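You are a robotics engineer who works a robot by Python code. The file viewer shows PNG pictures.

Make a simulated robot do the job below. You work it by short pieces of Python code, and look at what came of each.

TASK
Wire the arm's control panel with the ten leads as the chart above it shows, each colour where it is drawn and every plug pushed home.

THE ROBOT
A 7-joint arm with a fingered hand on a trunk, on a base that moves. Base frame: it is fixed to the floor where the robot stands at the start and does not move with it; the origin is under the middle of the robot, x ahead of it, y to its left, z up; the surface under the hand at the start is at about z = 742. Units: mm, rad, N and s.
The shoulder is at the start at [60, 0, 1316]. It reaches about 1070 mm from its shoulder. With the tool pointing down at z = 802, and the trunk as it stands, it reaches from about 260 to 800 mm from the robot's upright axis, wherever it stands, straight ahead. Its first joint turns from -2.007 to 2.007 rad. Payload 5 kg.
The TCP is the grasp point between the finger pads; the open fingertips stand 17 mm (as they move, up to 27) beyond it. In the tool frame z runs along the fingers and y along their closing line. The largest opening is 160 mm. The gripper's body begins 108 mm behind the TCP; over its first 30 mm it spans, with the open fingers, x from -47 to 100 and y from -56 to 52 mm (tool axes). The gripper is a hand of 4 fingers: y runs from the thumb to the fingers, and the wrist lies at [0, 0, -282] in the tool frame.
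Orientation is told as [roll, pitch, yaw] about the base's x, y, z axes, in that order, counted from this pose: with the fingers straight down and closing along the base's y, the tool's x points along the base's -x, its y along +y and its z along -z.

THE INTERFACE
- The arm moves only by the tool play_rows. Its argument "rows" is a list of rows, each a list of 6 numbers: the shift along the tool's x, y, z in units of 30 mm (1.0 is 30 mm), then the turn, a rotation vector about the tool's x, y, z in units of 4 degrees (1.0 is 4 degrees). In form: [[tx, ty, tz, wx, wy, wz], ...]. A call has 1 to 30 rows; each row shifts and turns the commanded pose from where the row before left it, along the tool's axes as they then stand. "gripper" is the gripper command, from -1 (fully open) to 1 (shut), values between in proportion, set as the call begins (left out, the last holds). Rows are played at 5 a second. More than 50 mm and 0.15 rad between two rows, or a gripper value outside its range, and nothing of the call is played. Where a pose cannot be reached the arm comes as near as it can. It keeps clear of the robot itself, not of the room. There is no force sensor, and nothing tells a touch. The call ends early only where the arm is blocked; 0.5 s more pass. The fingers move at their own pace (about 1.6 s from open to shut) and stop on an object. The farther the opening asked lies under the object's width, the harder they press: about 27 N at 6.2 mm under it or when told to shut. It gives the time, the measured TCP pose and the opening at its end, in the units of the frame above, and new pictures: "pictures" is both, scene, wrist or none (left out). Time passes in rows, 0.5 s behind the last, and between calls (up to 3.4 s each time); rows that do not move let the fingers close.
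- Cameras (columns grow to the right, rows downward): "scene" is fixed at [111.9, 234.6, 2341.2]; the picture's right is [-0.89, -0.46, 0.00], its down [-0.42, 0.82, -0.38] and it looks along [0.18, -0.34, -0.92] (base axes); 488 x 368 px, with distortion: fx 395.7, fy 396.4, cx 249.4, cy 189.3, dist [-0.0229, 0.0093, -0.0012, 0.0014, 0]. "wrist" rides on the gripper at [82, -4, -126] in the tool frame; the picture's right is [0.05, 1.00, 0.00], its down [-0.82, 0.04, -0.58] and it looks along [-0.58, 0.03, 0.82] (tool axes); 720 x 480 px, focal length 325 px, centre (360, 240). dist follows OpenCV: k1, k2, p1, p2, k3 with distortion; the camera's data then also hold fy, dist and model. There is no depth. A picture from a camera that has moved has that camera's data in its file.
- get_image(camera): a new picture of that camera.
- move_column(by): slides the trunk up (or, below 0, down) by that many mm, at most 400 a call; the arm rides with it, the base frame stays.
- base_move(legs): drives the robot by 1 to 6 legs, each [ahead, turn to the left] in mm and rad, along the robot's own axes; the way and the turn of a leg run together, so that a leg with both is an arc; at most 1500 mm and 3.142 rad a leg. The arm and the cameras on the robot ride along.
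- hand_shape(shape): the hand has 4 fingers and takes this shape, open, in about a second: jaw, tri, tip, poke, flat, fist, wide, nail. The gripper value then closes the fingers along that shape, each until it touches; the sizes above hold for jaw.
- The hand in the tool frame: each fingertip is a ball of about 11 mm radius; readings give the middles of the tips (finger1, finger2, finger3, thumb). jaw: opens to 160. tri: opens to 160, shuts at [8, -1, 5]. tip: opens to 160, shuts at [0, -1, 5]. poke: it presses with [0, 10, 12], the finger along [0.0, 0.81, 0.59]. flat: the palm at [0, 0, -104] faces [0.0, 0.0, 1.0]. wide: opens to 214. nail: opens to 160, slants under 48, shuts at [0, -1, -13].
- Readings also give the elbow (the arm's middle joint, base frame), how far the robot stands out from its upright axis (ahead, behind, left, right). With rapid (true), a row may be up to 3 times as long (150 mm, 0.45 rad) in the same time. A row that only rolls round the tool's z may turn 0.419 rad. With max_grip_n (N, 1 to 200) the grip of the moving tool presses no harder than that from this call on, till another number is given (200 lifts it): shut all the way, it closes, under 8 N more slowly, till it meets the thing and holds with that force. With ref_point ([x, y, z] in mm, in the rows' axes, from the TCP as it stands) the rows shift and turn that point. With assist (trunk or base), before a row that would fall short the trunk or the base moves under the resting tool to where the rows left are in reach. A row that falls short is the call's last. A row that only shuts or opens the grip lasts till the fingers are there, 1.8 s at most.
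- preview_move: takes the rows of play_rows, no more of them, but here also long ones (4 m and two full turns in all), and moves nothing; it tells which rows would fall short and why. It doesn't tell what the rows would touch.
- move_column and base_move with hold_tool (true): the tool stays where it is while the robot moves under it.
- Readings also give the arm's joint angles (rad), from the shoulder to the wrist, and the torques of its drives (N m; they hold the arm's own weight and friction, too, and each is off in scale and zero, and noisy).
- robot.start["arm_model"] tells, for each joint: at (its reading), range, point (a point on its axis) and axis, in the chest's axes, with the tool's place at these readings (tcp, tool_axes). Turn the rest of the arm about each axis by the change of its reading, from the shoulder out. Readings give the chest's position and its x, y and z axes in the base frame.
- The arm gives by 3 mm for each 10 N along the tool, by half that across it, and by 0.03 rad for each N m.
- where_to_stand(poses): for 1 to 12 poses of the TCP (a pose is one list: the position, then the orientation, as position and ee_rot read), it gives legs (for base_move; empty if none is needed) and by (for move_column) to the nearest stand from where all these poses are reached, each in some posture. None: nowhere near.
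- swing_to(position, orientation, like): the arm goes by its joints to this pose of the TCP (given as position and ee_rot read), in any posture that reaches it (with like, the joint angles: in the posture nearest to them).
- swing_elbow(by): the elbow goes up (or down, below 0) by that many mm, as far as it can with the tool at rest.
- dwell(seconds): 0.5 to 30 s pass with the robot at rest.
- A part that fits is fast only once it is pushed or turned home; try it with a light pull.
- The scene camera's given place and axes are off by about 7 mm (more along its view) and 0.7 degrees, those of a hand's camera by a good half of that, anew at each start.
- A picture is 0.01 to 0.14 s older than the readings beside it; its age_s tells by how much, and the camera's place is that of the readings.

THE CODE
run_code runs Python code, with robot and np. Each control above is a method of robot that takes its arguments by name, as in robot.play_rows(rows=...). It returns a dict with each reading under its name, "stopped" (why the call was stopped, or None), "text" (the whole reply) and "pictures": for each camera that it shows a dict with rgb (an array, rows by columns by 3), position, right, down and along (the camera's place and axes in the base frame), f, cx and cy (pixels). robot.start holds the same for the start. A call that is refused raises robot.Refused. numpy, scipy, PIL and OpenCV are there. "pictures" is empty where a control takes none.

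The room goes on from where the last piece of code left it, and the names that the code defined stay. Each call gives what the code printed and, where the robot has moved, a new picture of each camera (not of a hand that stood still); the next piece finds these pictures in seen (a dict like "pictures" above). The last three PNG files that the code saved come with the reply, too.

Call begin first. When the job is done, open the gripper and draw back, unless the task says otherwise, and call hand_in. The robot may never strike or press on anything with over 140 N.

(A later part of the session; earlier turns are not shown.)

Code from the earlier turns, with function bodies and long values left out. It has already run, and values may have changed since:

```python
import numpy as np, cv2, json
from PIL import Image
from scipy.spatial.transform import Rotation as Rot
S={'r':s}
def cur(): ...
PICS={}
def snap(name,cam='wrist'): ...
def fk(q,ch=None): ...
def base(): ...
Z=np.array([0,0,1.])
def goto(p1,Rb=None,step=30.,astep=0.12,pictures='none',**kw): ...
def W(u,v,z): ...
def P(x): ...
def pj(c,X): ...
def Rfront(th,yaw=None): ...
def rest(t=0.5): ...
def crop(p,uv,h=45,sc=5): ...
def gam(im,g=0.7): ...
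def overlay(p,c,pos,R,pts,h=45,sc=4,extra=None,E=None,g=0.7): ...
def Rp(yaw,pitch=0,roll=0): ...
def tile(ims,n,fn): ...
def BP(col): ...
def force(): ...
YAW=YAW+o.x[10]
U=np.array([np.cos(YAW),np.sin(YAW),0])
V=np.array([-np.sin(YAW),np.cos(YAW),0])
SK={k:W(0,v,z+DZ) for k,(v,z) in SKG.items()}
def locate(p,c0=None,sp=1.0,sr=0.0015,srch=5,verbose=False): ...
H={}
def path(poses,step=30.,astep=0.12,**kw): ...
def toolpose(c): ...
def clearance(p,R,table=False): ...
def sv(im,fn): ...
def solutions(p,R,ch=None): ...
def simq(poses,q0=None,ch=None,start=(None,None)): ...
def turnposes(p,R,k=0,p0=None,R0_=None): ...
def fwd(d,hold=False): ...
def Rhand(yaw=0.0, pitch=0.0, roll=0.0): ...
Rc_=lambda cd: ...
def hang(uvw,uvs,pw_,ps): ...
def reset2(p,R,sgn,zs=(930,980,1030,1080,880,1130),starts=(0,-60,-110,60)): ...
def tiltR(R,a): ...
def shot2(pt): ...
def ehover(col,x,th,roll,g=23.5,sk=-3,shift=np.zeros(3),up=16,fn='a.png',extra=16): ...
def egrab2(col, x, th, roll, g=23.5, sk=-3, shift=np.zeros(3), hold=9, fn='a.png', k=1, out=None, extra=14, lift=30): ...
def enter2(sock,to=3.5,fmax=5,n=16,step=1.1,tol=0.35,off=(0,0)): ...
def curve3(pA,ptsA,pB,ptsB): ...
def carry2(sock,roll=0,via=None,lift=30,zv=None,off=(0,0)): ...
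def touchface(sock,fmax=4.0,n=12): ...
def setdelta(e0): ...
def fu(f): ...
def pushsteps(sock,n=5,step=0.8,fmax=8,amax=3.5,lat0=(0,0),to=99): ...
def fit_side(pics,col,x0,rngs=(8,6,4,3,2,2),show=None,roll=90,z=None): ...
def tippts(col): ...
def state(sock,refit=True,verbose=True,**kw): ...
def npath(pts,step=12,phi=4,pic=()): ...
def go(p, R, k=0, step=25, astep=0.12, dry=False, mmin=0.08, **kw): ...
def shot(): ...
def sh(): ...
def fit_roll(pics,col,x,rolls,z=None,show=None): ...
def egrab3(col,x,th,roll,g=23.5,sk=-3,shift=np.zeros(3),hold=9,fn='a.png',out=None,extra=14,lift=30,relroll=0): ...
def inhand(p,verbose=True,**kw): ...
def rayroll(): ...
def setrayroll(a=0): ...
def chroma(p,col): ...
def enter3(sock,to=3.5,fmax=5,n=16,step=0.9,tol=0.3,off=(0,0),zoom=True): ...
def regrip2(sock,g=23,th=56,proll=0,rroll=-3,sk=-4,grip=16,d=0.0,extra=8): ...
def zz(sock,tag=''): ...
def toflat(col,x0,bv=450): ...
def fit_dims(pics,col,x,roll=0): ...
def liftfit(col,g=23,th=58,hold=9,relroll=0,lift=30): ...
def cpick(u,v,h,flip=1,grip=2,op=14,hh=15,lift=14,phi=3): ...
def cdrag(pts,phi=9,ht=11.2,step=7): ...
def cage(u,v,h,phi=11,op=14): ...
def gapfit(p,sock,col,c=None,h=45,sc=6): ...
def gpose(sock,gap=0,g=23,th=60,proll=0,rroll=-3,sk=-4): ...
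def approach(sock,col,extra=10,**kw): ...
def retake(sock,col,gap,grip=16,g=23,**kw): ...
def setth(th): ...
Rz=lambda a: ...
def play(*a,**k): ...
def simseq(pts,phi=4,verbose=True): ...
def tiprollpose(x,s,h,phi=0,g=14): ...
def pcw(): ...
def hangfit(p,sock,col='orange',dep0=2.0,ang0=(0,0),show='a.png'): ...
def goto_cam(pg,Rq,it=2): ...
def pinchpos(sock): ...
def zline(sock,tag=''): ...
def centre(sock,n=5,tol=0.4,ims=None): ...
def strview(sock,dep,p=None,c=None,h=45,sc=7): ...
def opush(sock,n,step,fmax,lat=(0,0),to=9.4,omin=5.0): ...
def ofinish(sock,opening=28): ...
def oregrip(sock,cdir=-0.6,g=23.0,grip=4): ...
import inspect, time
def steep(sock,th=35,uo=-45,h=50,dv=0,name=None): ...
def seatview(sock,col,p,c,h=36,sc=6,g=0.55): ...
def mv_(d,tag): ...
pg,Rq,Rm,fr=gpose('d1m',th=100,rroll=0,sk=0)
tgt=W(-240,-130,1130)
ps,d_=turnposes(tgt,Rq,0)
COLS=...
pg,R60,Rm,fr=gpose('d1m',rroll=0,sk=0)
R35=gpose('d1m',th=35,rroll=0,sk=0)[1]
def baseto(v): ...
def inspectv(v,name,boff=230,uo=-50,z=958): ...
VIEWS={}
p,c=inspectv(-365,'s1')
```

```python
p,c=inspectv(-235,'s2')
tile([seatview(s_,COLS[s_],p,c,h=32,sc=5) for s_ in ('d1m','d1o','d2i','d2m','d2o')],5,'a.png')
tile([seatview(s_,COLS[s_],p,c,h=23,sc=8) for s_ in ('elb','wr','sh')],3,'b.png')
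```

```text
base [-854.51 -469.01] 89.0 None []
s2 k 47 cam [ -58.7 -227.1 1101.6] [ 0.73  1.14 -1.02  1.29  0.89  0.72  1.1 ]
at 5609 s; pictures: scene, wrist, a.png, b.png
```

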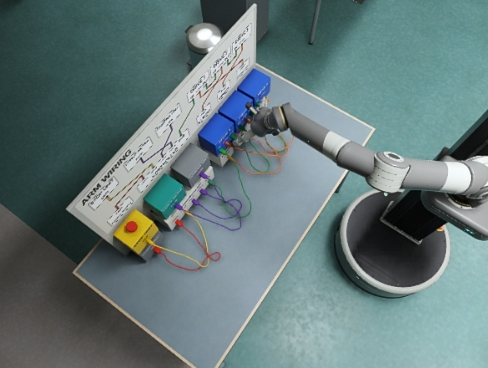

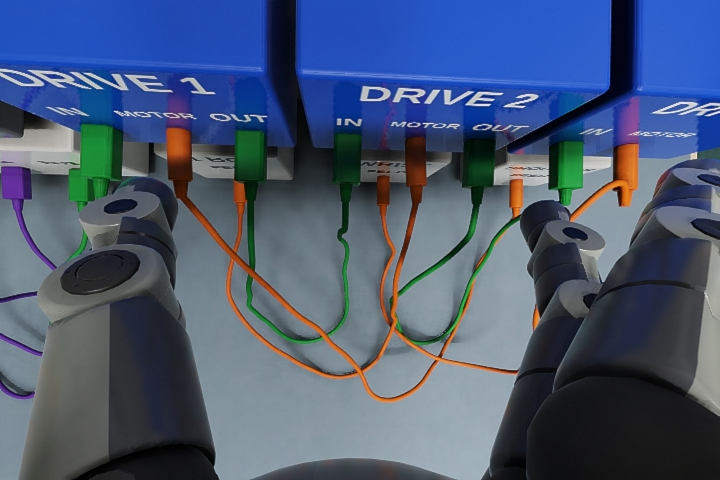

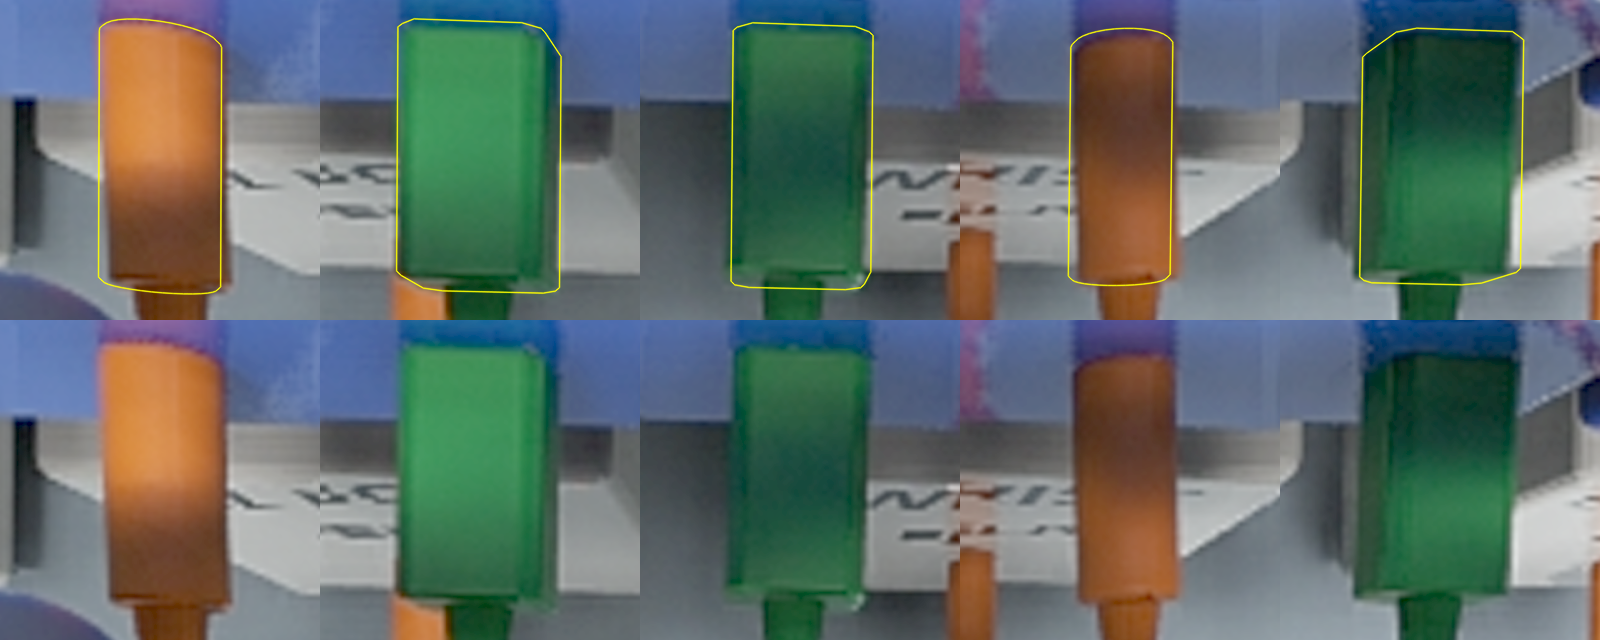

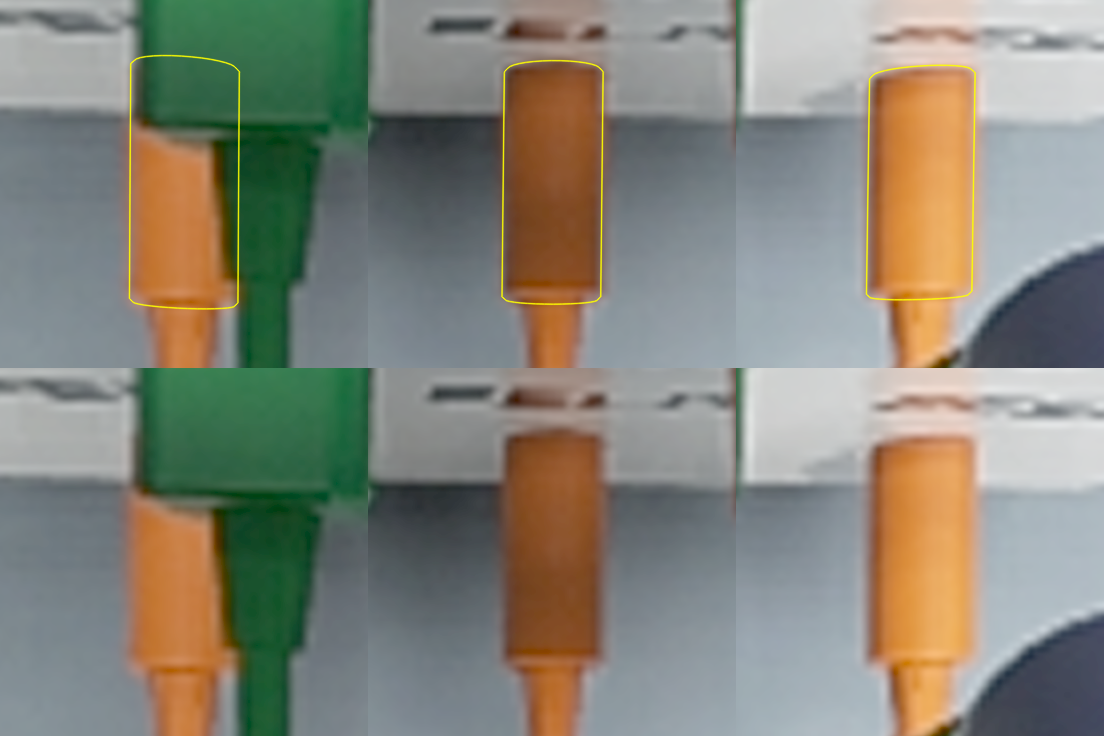

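```python
p,c=inspectv(-75,'s3')
tile([seatview(s_,COLS[s_],p,c,h=32,sc=5) for s_ in ('camd','d1i','d1m','d1o')],4,'a.png')
tile([seatview(s_,COLS[s_],p,c,h=23,sc=8) for s_ in ('cf','bus','elb')],3,'b.png')
```

```text
base [-854.78 -300.5 ] 88.9 None []
s3 k 33 cam [ -57.   -66.6 1102.3] [ 0.73  1.12 -1.    1.3   0.9   0.7   1.1 ]
at 5615 s; pictures: scene, wrist, a.png, b.png
```

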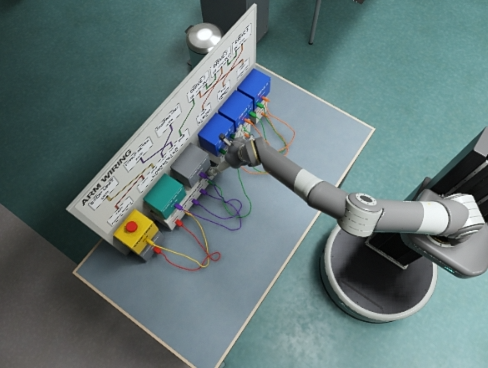

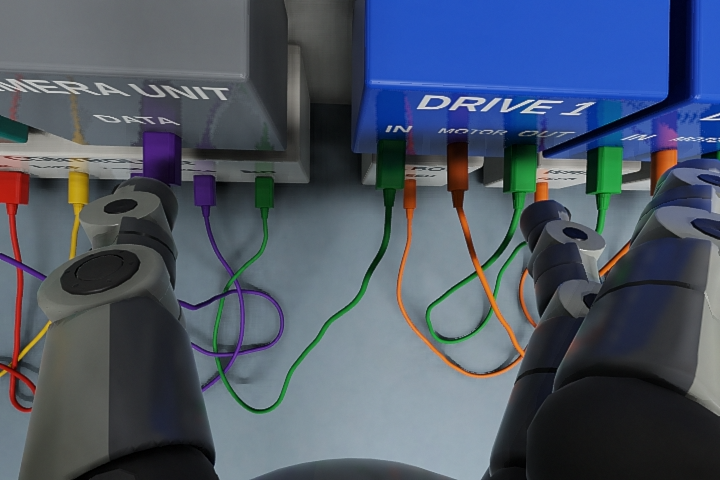

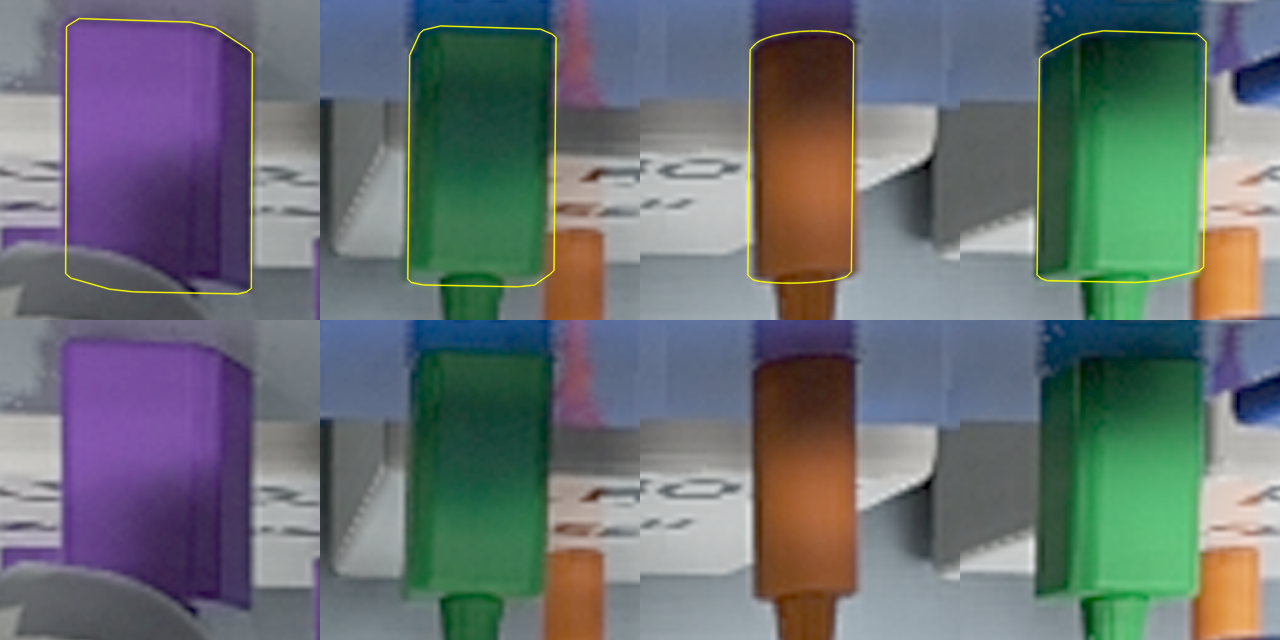

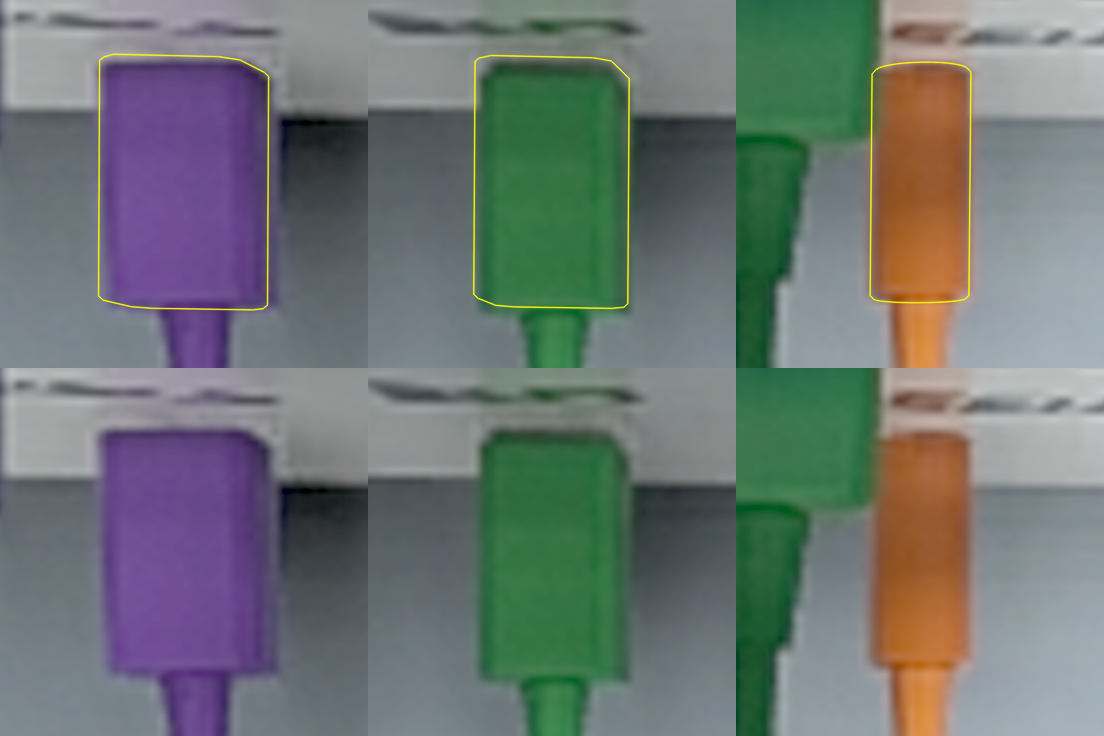

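```python
p,c=inspectv(95,'s4')
tile([seatview(s_,COLS[s_],p,c,h=32,sc=5) for s_ in ('force','camd')],2,'a.png')
tile([seatview(s_,COLS[s_],p,c,h=23,sc=8) for s_ in ('pw','cs','cc','cf','bus')],5,'b.png')
```

```text
base [-851.91 -138.93] 89.2 None []
s4 k 38 cam [ -58.5  104.4 1100.5] [ 0.72  1.11 -1.    1.31  0.88  0.69  1.1 ]
at 5621 s; pictures: scene, wrist, a.png, b.png
```

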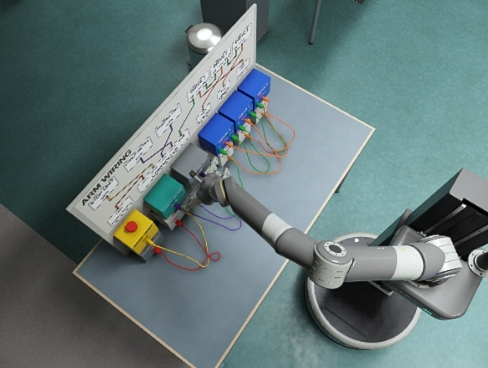

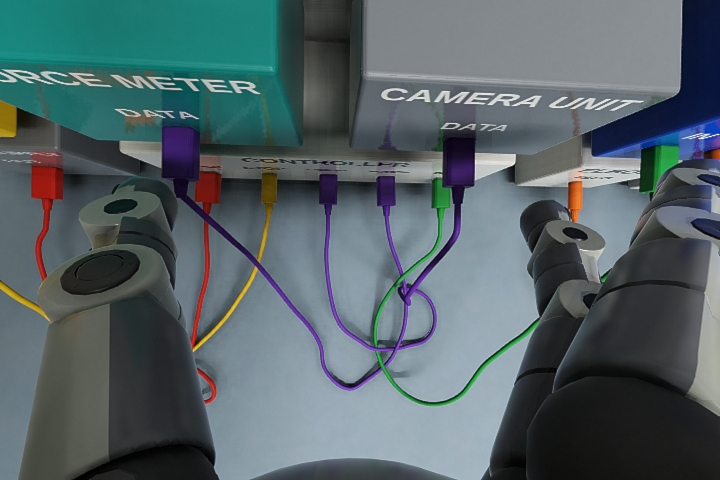

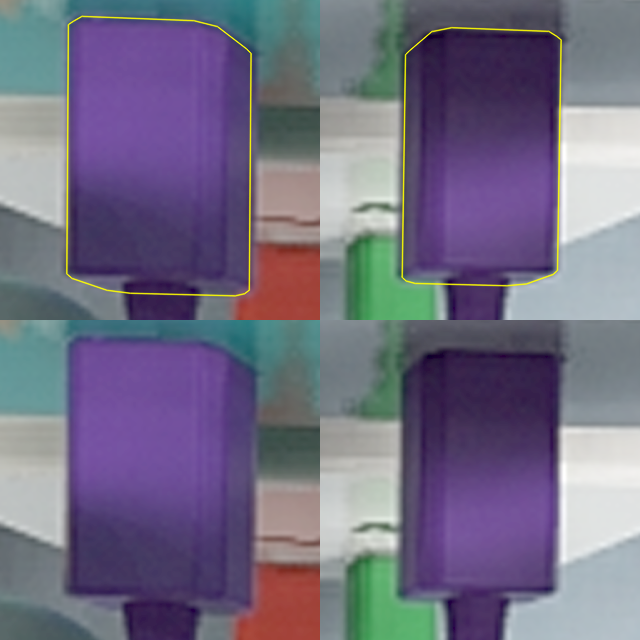

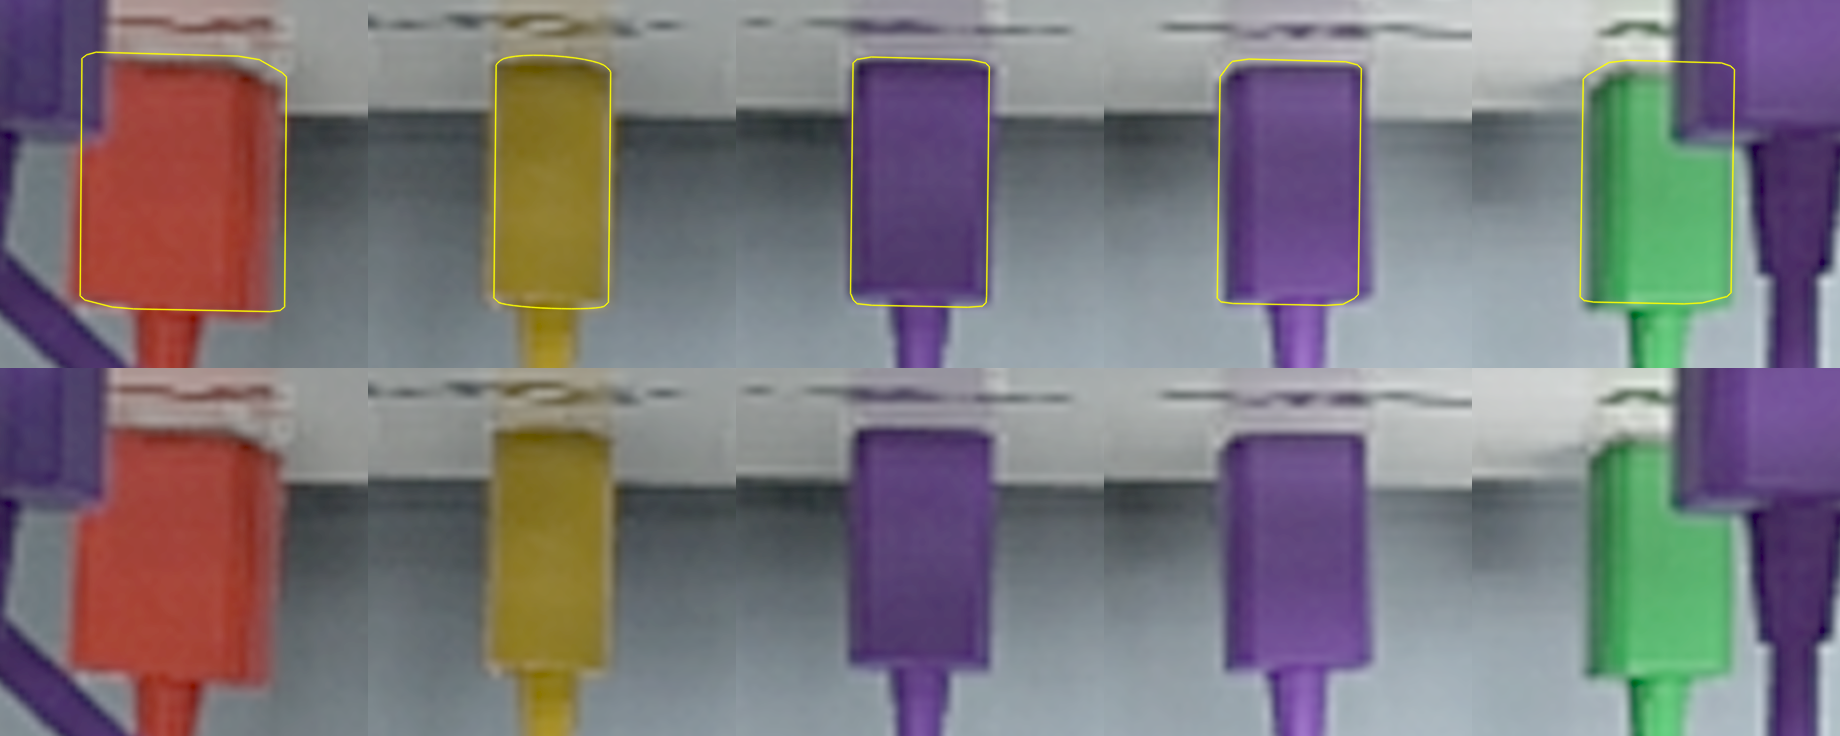

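```python
p,c=inspectv(285,'s5',uo=-58)
tile([seatview(s_,COLS[s_],p,c,h=32,sc=5) for s_ in ('stop','force')],2,'a.png')
tile([seatview(s_,COLS[s_],p,c,h=23,sc=8) for s_ in ('psu','pw','cs')],3,'b.png')
```

```text
base [-844.71   57.  ] 88.6 None []
s5 k 38 cam [ -66.9  293.3 1102.1] [ 0.7   1.08 -0.98  1.38  0.9   0.65  1.09]
at 5627 s; pictures: scene, wrist, a.png, b.png
```

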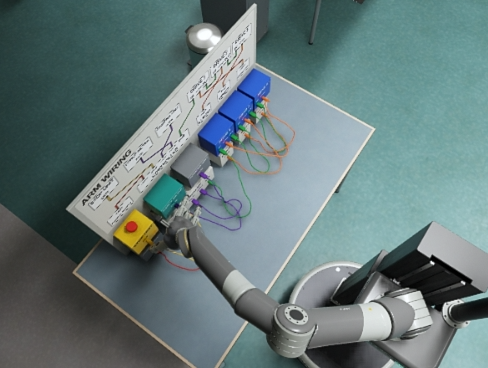

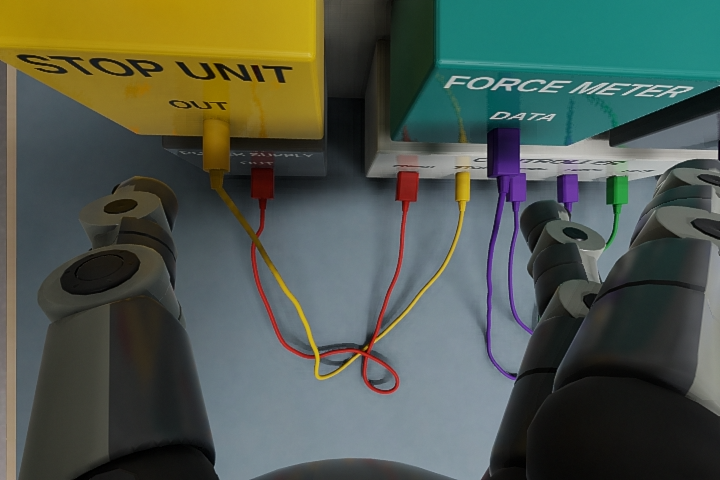

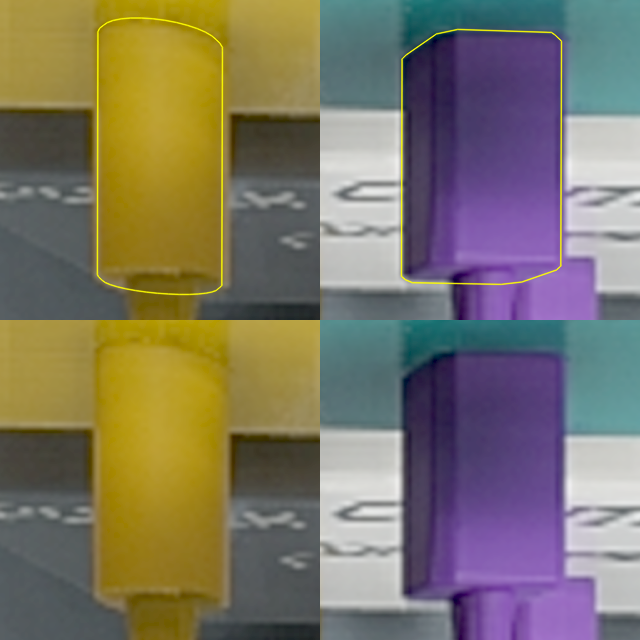

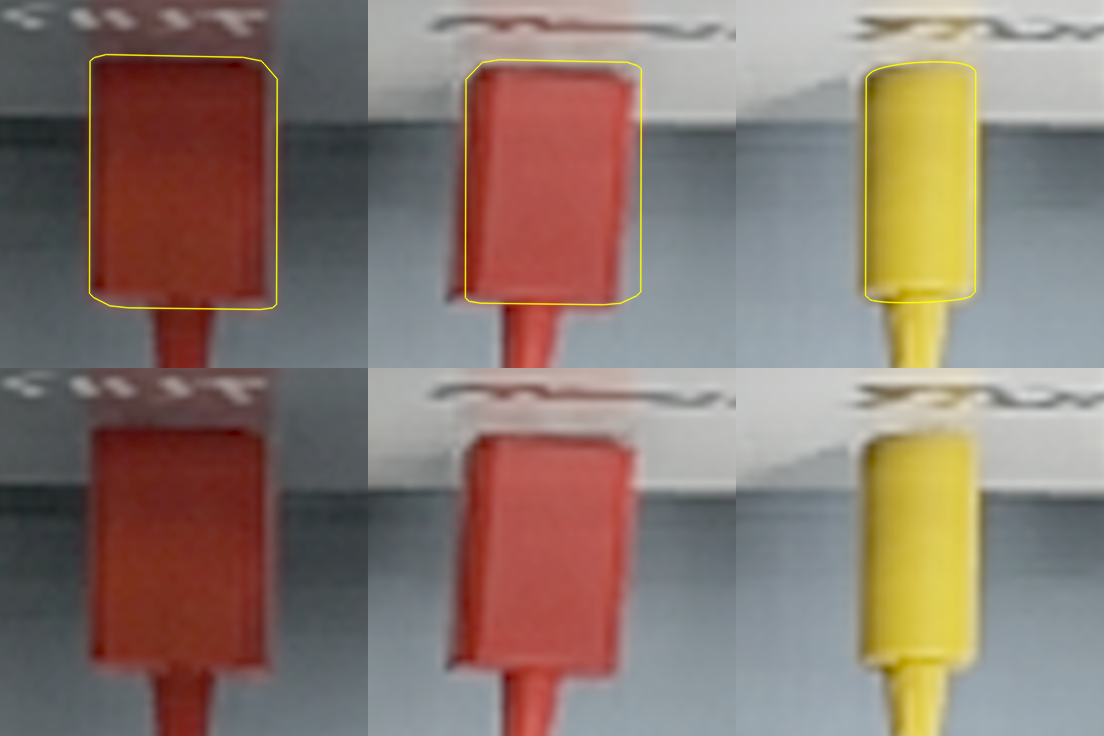

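```python
go(W(-140,285,1010),R35,step=20); go(W(-260,260,1020),R35,step=20)
def Redge(pitch=0,yaw=0):
    # tool z toward the panel, tool y up, tool x (camera side) to the left
    M=np.c_[V,Z,U]
    return Rot.from_rotvec(Z*np.radians(yaw)).as_matrix()@Rot.from_rotvec(V*np.radians(pitch)).as_matrix()@M
print(np.linalg.det(Redge()), S['r']['fingertips'], np.round(S['r']['joint angles'],2))
for tg in (W(-260,234,980),W(-42,234,889)):
    print([np.round(s_,2) for s_ in solutions(tg,Redge(3))])
```

```text
posture differs [ 0.24  0.62 -1.16  2.08  0.89  0.39  1.02] {'q': array([ 0.64,  0.38, -0.63,  2.08, -0.32,  0.24,  2.15]), 'margin': np.float64(0.49), 'q6min': np.float64(0.24), 'err': np.float64(0.001)}
0.9999999999999999 [[30.3, 124.6, -15.8], [0.3, 91.4, 5.7], [-29.5, 125.2, -15.5], [0.1, -92.1, 3.8]] [ 0.24  0.62 -1.16  2.08  0.89  0.39  1.02]
[array([ 1.18,  0.82,  0.  ,  2.38,  0.98, -1.92,  0.64]), array([1.18, 0.82, 0.  , 2.38, 2.89, 1.92, 2.54])]
[array([ 1.33,  1.19,  0.  ,  1.63,  0.64, -1.42,  0.33]), array([1.33, 1.19, 0.  , 1.63, 2.97, 1.42, 2.66])]
at 5630 s; pictures: scene, wrist
```

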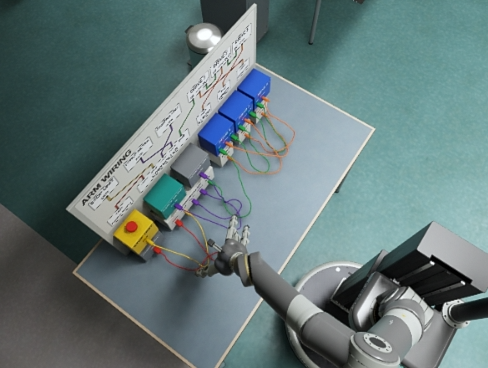

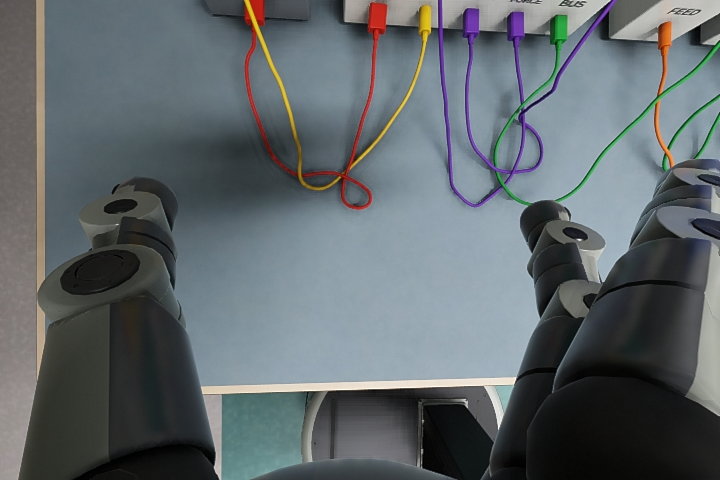

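```python
fwd(-90,hold=True)
reset2(W(-250,240,1030),R60,-1,zs=(1030,1080,980,1130),starts=(0,60))
Re=Redge(3); tg=W(-200,234,1000)
ps,d_=turnposes(tg,Re,0); print(np.degrees(d_),simq(ps))
print(np.round(S['r']['joint angles'],2))
```

```text
base [-851.34  -31.03] 88.5 None []
swung 1130 (np.float64(221.0), array([-261.,  240.,  984.]), array([-240.,  260., 1130.]))
pos [371.9, -8.6, 1129.7] rot [0.051, 1.045, 3.004] open 159.2 q [0.899, 0.213, -0.08, 2.159, 1.461, -0.642, 0.827] t 5635.5
92.88615547109995 {'q': array([ 1.03,  0.81, -0.01,  2.14,  1.01, -1.62,  0.39]), 'margin': np.float64(0.42), 'q6min': np.float64(0.61), 'err': np.float64(0.001)}
[ 0.9   0.21 -0.08  2.16  1.46 -0.64  0.83]
at 5636 s; pictures: scene, wrist
```

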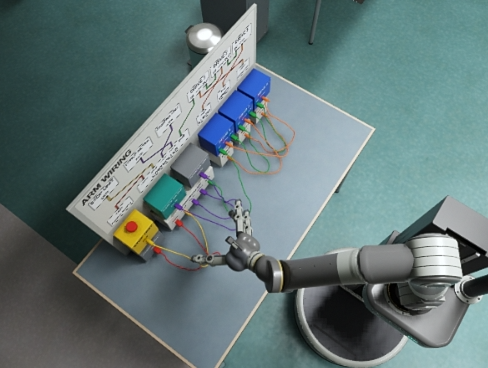

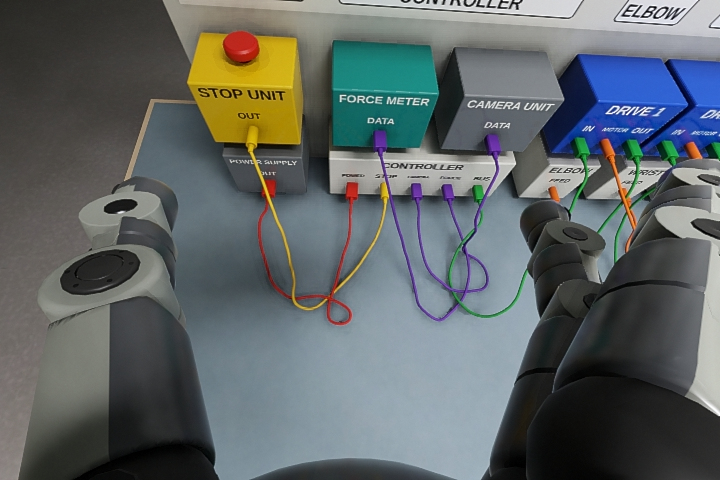

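```python
p0_,R0q=cur(); rv_=Rot.from_matrix(R0q.T@Re).as_rotvec()
ps=[(p0_+(tg-p0_)*t_,R0q@Rot.from_rotvec(rv_*t_).as_matrix()) for t_ in (0.25,0.5,0.75,1.0)]
print(simq(ps)); path(ps,step=20,astep=0.1); rest()
play([[0]*6]*2,gripper=-1,max_grip_n=200)
def thumbw(c=None):
    tp,tR=toolpose(c) if c is not None else cur()
    return tp+tR@np.array(S['r']['fingertips'][3])
def ballview(p,c,h=45,sc=6,g=0.7,extra=None):
    tb=thumbw(c); d=tb-c[0]; d/=np.linalg.norm(d); e1=np.cross(d,Z); e1/=np.linalg.norm(e1); e2=np.cross(d,e1)
    ring=tb+11*np.array([np.cos(a)*e1+np.sin(a)*e2 for a in np.linspace(0,2*np.pi,36)])
    return overlay(p,c,np.zeros(3),np.eye(3),ring,h=h,sc=sc,g=g,extra=extra)
p=snap('tb'); c,k=locate(p); print(k,P(thumbw(c)).round(1),P(thumbw()).round(1),np.round(S['r']['joint angles'],2),S['r']['fingertips'])
sv(ballview(p,c),'a.png')
```

```text
{'q': array([ 1.03,  0.81, -0.01,  2.14,  1.01, -1.62,  0.39]), 'margin': np.float64(0.39), 'q6min': np.float64(0.68), 'err': np.float64(0.001)}
44 [-201.4  233.5  908. ] [-199.9  231.3  907.7] [ 0.8   0.83 -0.26  2.14  1.02 -1.5   0.49] [[30.3, 124.6, -15.8], [0.3, 91.4, 5.7], [-29.5, 125.2, -15.5], [0.1, -92.1, 3.8]]
at 5642 s; pictures: scene, wrist, a.png
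```

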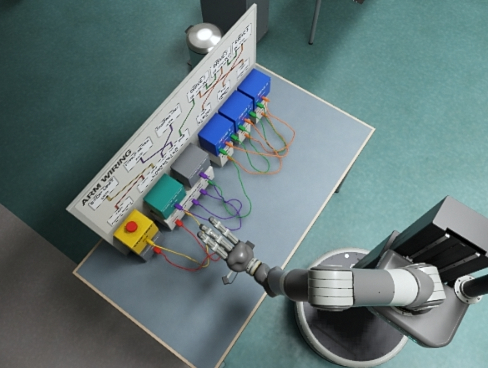

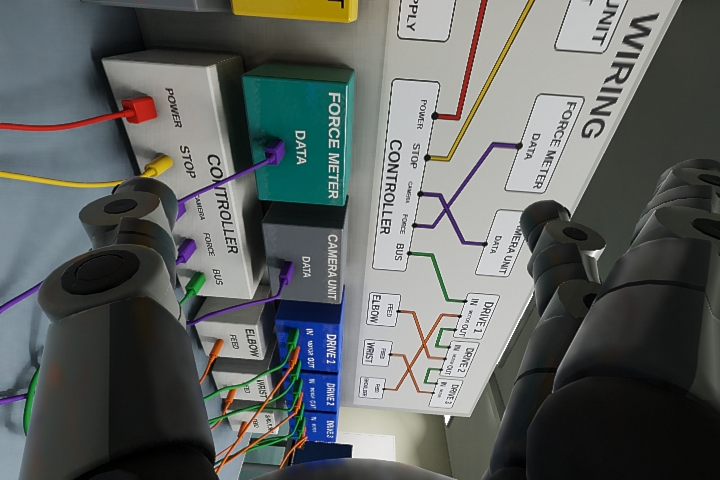

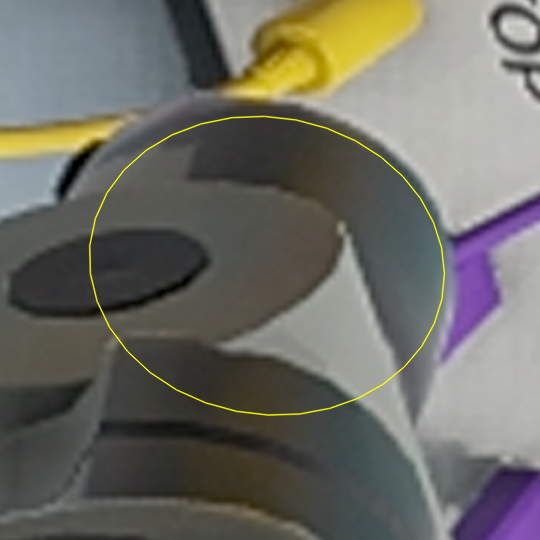

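```python
def forceT(t0):
    r=S['r']; x_,Rx,pts,axs=fk(r['joint angles']); xt_=x_+Rx@np.array(r['fingertips'][3]); J=np.cross(axs,xt_-pts)/1000
    f=np.linalg.lstsq(J,t0-np.array(r['joint torques']),rcond=None)[0]; return np.array([f@U,f@V,f[2]]).round(1)
def tstate(sock,tag='',show=True):
    p=snap('tb'); c,k=locate(p); e=P(thumbw(c))-P(SK[sock]); H['te']=e; H['tc']=c
    f=forceT(H['t0']); print(tag,'thumb',e.round(1),'F',f,'k',k,'tip',S['r']['fingertips'][3])
    col=COLS[sock]; im=np.vstack([overlay(p,c,SK[sock],Rp(YAW),BP(col),h=32,sc=6,g=0.7),gam(crop(p,pj(c,SK[sock]+BP(col)@Rp(YAW).T).mean(0),32,6),0.7)])
    return e,f,im
def tmove(sock,e1,step=6,frac=1.0):
    d=(np.array(e1,float)-H['te'])*frac; goto(cur()[0]+U*d[0]+V*d[1]+Z*d[2],cur()[1],step,0.05,margin=-2); rest()
sock='pw'; H['t0']=force()[1]
tstate(sock); tmove(sock,(-110,-12,50),12); H['t0']=force()[1]; e,f,i0=tstate(sock)
tmove(sock,(-65,-12.5,16),8); H['t0']=force()[1]; e,f,i1=tstate(sock)
tile([i0,i1],2,'a.png'); print(np.round(S['r']['joint angles'],2), clearance(*cur()))
```

```text
thumb [-201.3   13.5  120.3] F [0. 0. 0.] k 44 tip [0.1, -92.1, 3.8]
 thumb [-110.1  -13.1   50.3] F [0. 0. 0.] k 76 tip [0.1, -92.1, 3.8]
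 thumb [-65.2 -13.1  15.6] F [0. 0. 0.] k 79 tip [0.1, -92.1, 3.8]
[ 0.97  1.21 -0.3   1.65  0.86 -1.33  0.47] (np.float64(52.52382587723092), np.int64(18), np.int64(6))
at 5647 s; pictures: scene, wrist, a.png
```

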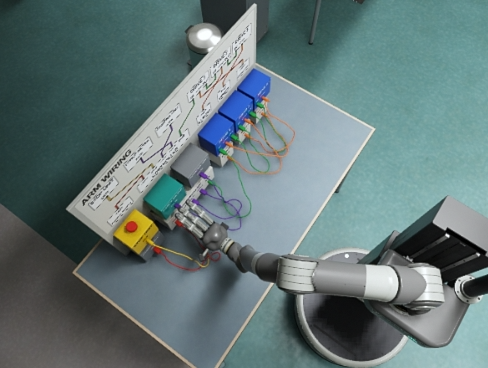

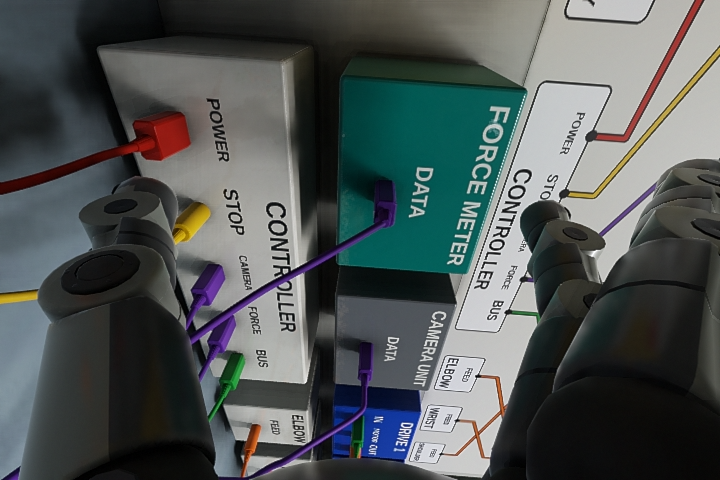

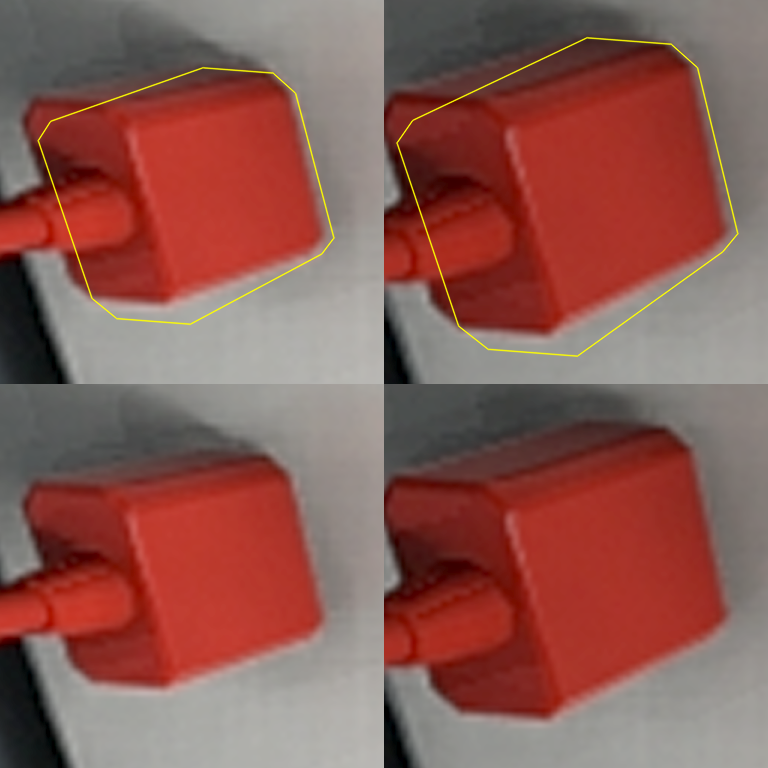

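```python
tmove(sock,(-50,-12.3,6.5),4); e,f,i0=tstate(sock)
tmove(sock,(-44,-12.3,6.0),3); H['t0']=(force()[1]+(rest(),force()[1])[1])/2; e,f,i0=tstate(sock)
def tpress(sock,n,step,fmax,lat,dl=(0,0)):
    ims=[]; lat=np.array(lat,float)
    for i in range(n):
        lat=lat+dl; l=np.clip(0.5*(lat-H['te'][1:]),-.6,.6); goto(cur()[0]+U*step+V*l[0]+Z*l[1],cur()[1],3,0.05,margin=-2); rest()
        e,f,im=tstate(sock,'press'); ims.append(im)
        if f[0]<-fmax: break
    tile(ims[-5:],len(ims[-5:]),'a.png')
tpress(sock,6,1.5,5,(-12.3,6.0))
```

```text
thumb [-49.5 -11.7   6.7] F [-1.2 -0.4  0.3] k 78 tip [0.1, -92.1, 3.8]
 thumb [-44.8 -11.6   6.1] F [0.1 0.  0.2] k 78 tip [0.1, -92.1, 3.8]
press thumb [-42.8 -12.1   5.7] F [ 0.5 -0.1 -0.3] k 76 tip [0.1, -92.1, 3.8]
press thumb [-41.4 -12.3   5.5] F [-1.5 -0.4  0.9] k 76 tip [0.1, -92.1, 3.8]
press thumb [-40.2 -12.7   6.3] F [-3.  -0.4  1.4] k 76 tip [0.1, -92.1, 3.8]
press thumb [-40.  -12.5   6.2] F [-1.4 -0.2 -0.5] k 76 tip [0.1, -92.1, 3.8]
press thumb [-39.3 -12.7   5.6] F [-2.  -0.4 -0.7] k 76 tip [0.1, -92.1, 3.8]
press thumb [-38.9 -12.7   5.8] F [-5.1 -1.6  0.1] k 76 tip [0.1, -92.1, 3.8]
at 5656 s; pictures: scene, wrist, a.png
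```

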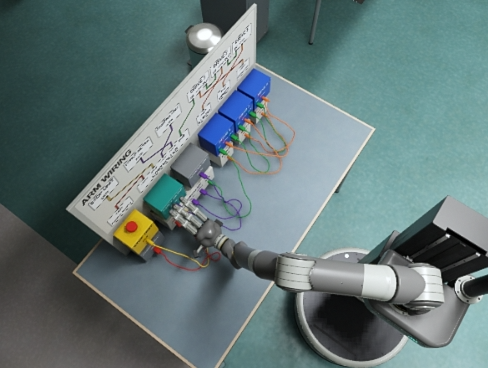

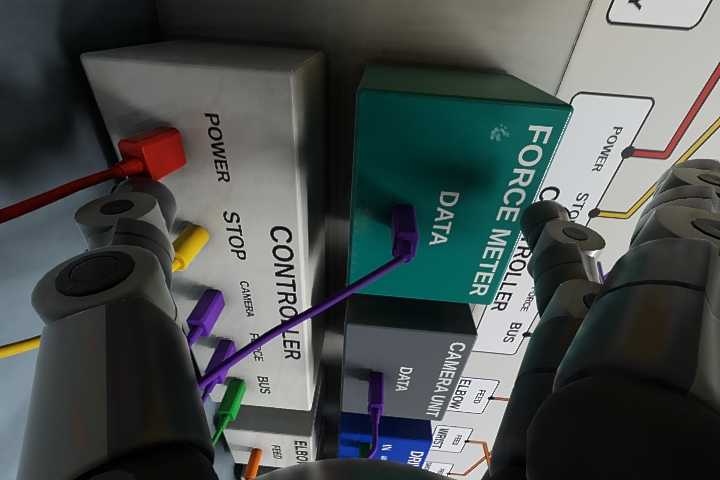

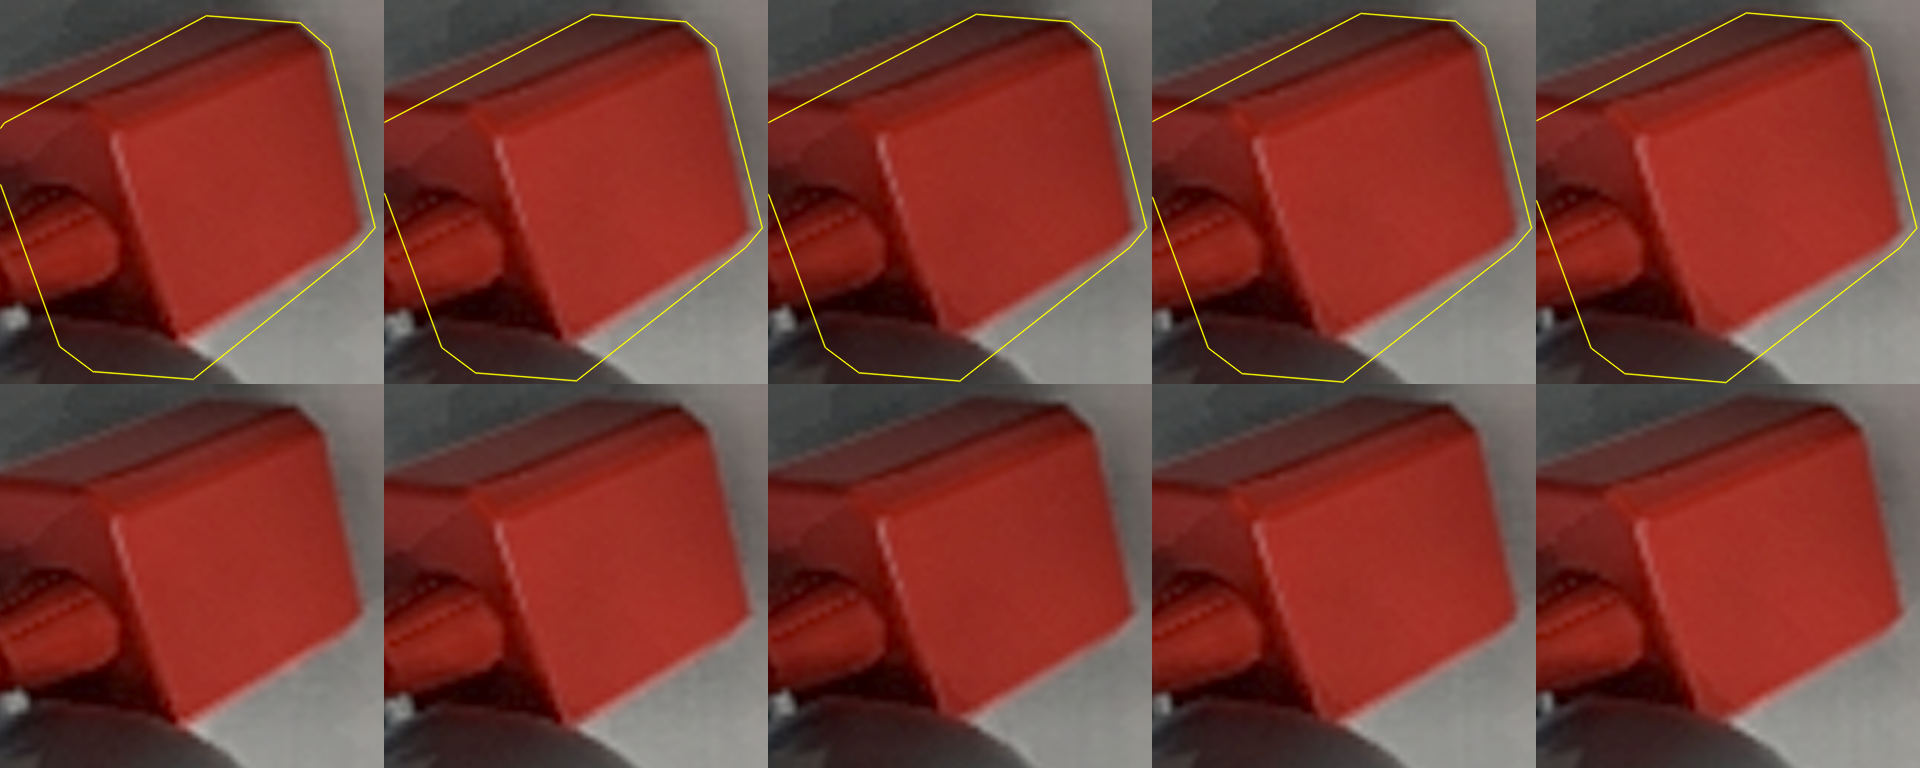

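```python
tpress(sock,6,1.3,13,(-12.9,6.0),dl=(-0.45,0.1))
```

```text
press thumb [-39.4 -13.4   5.4] F [-10.5  -2.2   2.8] k 76 tip [-0.1, -92.4, 3.0]
press thumb [-37.6 -14.    5.3] F [-6.1 -1.4  0.2] k 76 tip [0.1, -92.7, 4.4]
press thumb [-36.9 -14.6   5.6] F [-7.7 -2.5  0.8] k 76 tip [0.1, -92.7, 4.4]
press thumb [-36.4 -14.8   6.8] F [-9.4 -2.5  1.3] k 76 tip [0.1, -92.7, 4.4]
press thumb [-36.4 -15.2   6.1] F [-10.5  -2.9   1.6] k 76 tip [-0.2, -93.1, 3.8]
press thumb [-36.9 -15.3   6.6] F [-13.8  -3.4   3.3] k 76 tip [-0.2, -93.1, 3.8]
at 5662 s; pictures: scene, wrist, a.png
```

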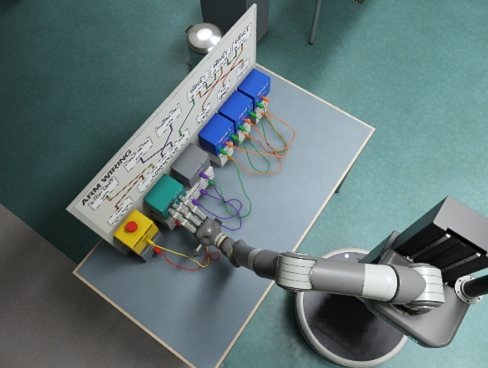

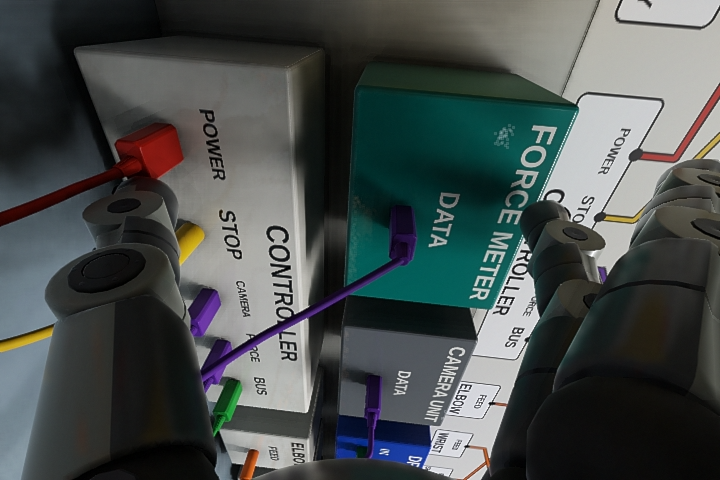

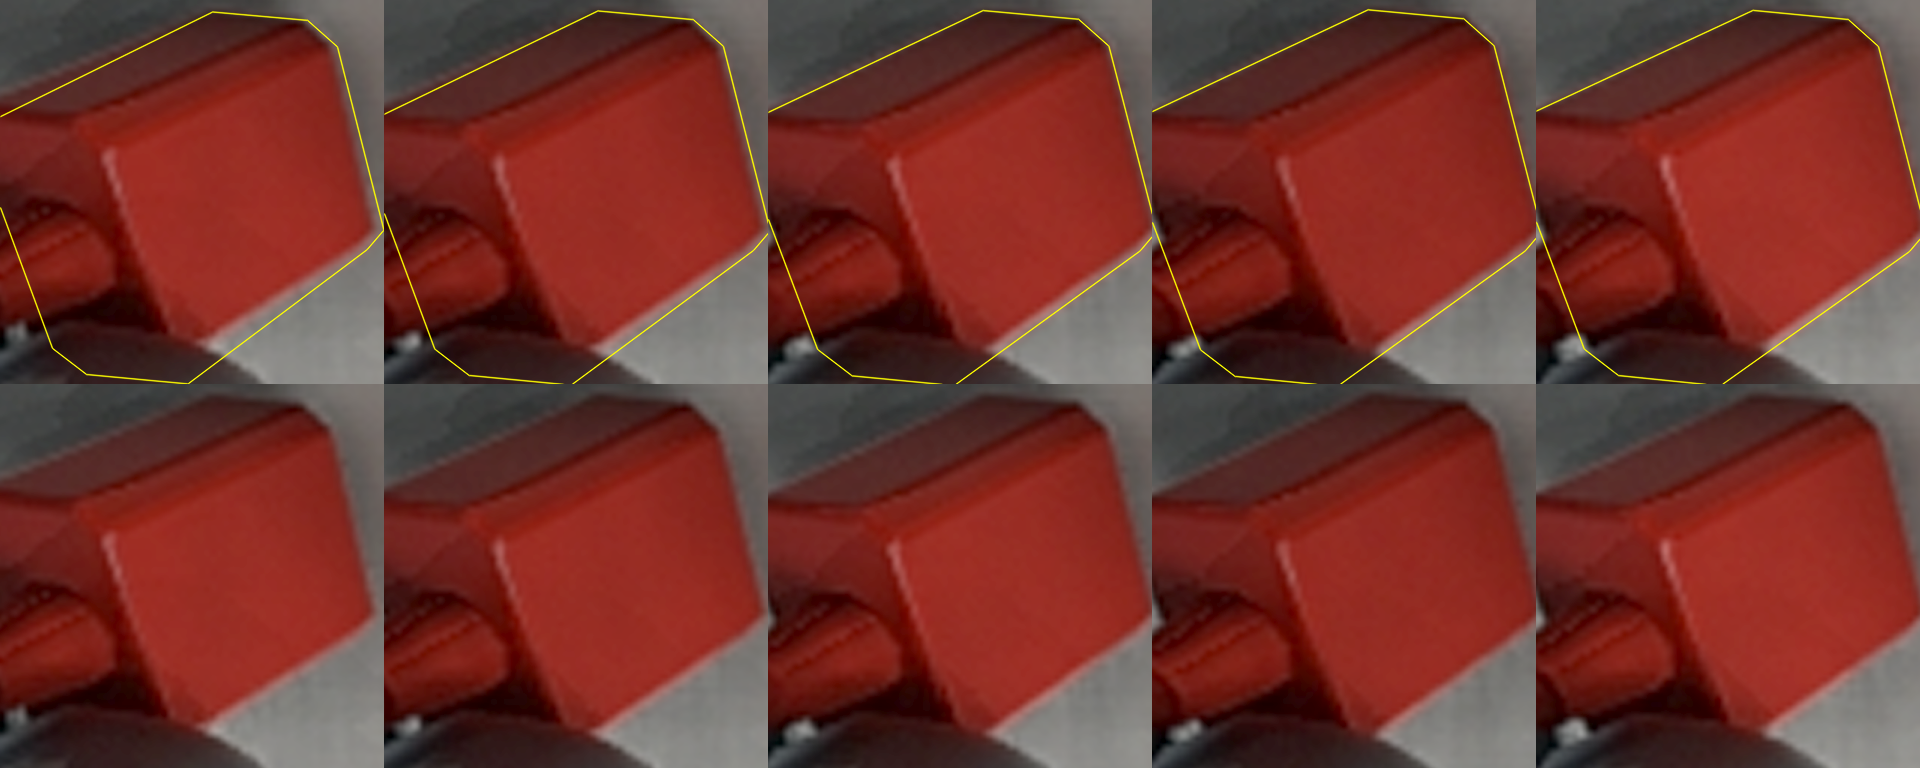

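```python
tpress(sock,3,1.2,17,(-15.5,6.6))
goto(cur()[0]-U*10,cur()[1],3,0.05,margin=-2); rest(); e,f,i0=tstate(sock)
tmove(sock,(-65,-15,16),6); e,f,i1=tstate(sock)
g_,im=gapfit(PICS['tb'],sock,'red',H['tc'],h=32,sc=6)
tile([i0,i1],2,'b.png')
```

```text
press thumb [-36.2 -16.2   6.2] F [-13.5  -3.7   2.8] k 72 tip [-0.3, -92.7, 2.7]
press thumb [-22.8 -15.7  11.9] F [-1.7 -3.   2.8] k 73 tip [-0.5, -89.4, 5.8]
press thumb [-22.3 -15.9  11.8] F [-3.2 -4.1  4.4] k 72 tip [-0.4, -89.7, 5.2]
 thumb [-32.1 -15.4   8.2] F [ 1.1 -2.   0.9] k 76 tip [-0.7, -92.2, 5.6]
 thumb [-66.8 -12.6  14.4] F [-1.6 -0.3  2.5] k 79 tip [-0.2, -93.1, 3.5]
pw gap 2.7 yaw,pitch [-7.   2.9] dv 0.7 99 0.2
at 5670 s; pictures: scene, wrist, a.png, b.png
```

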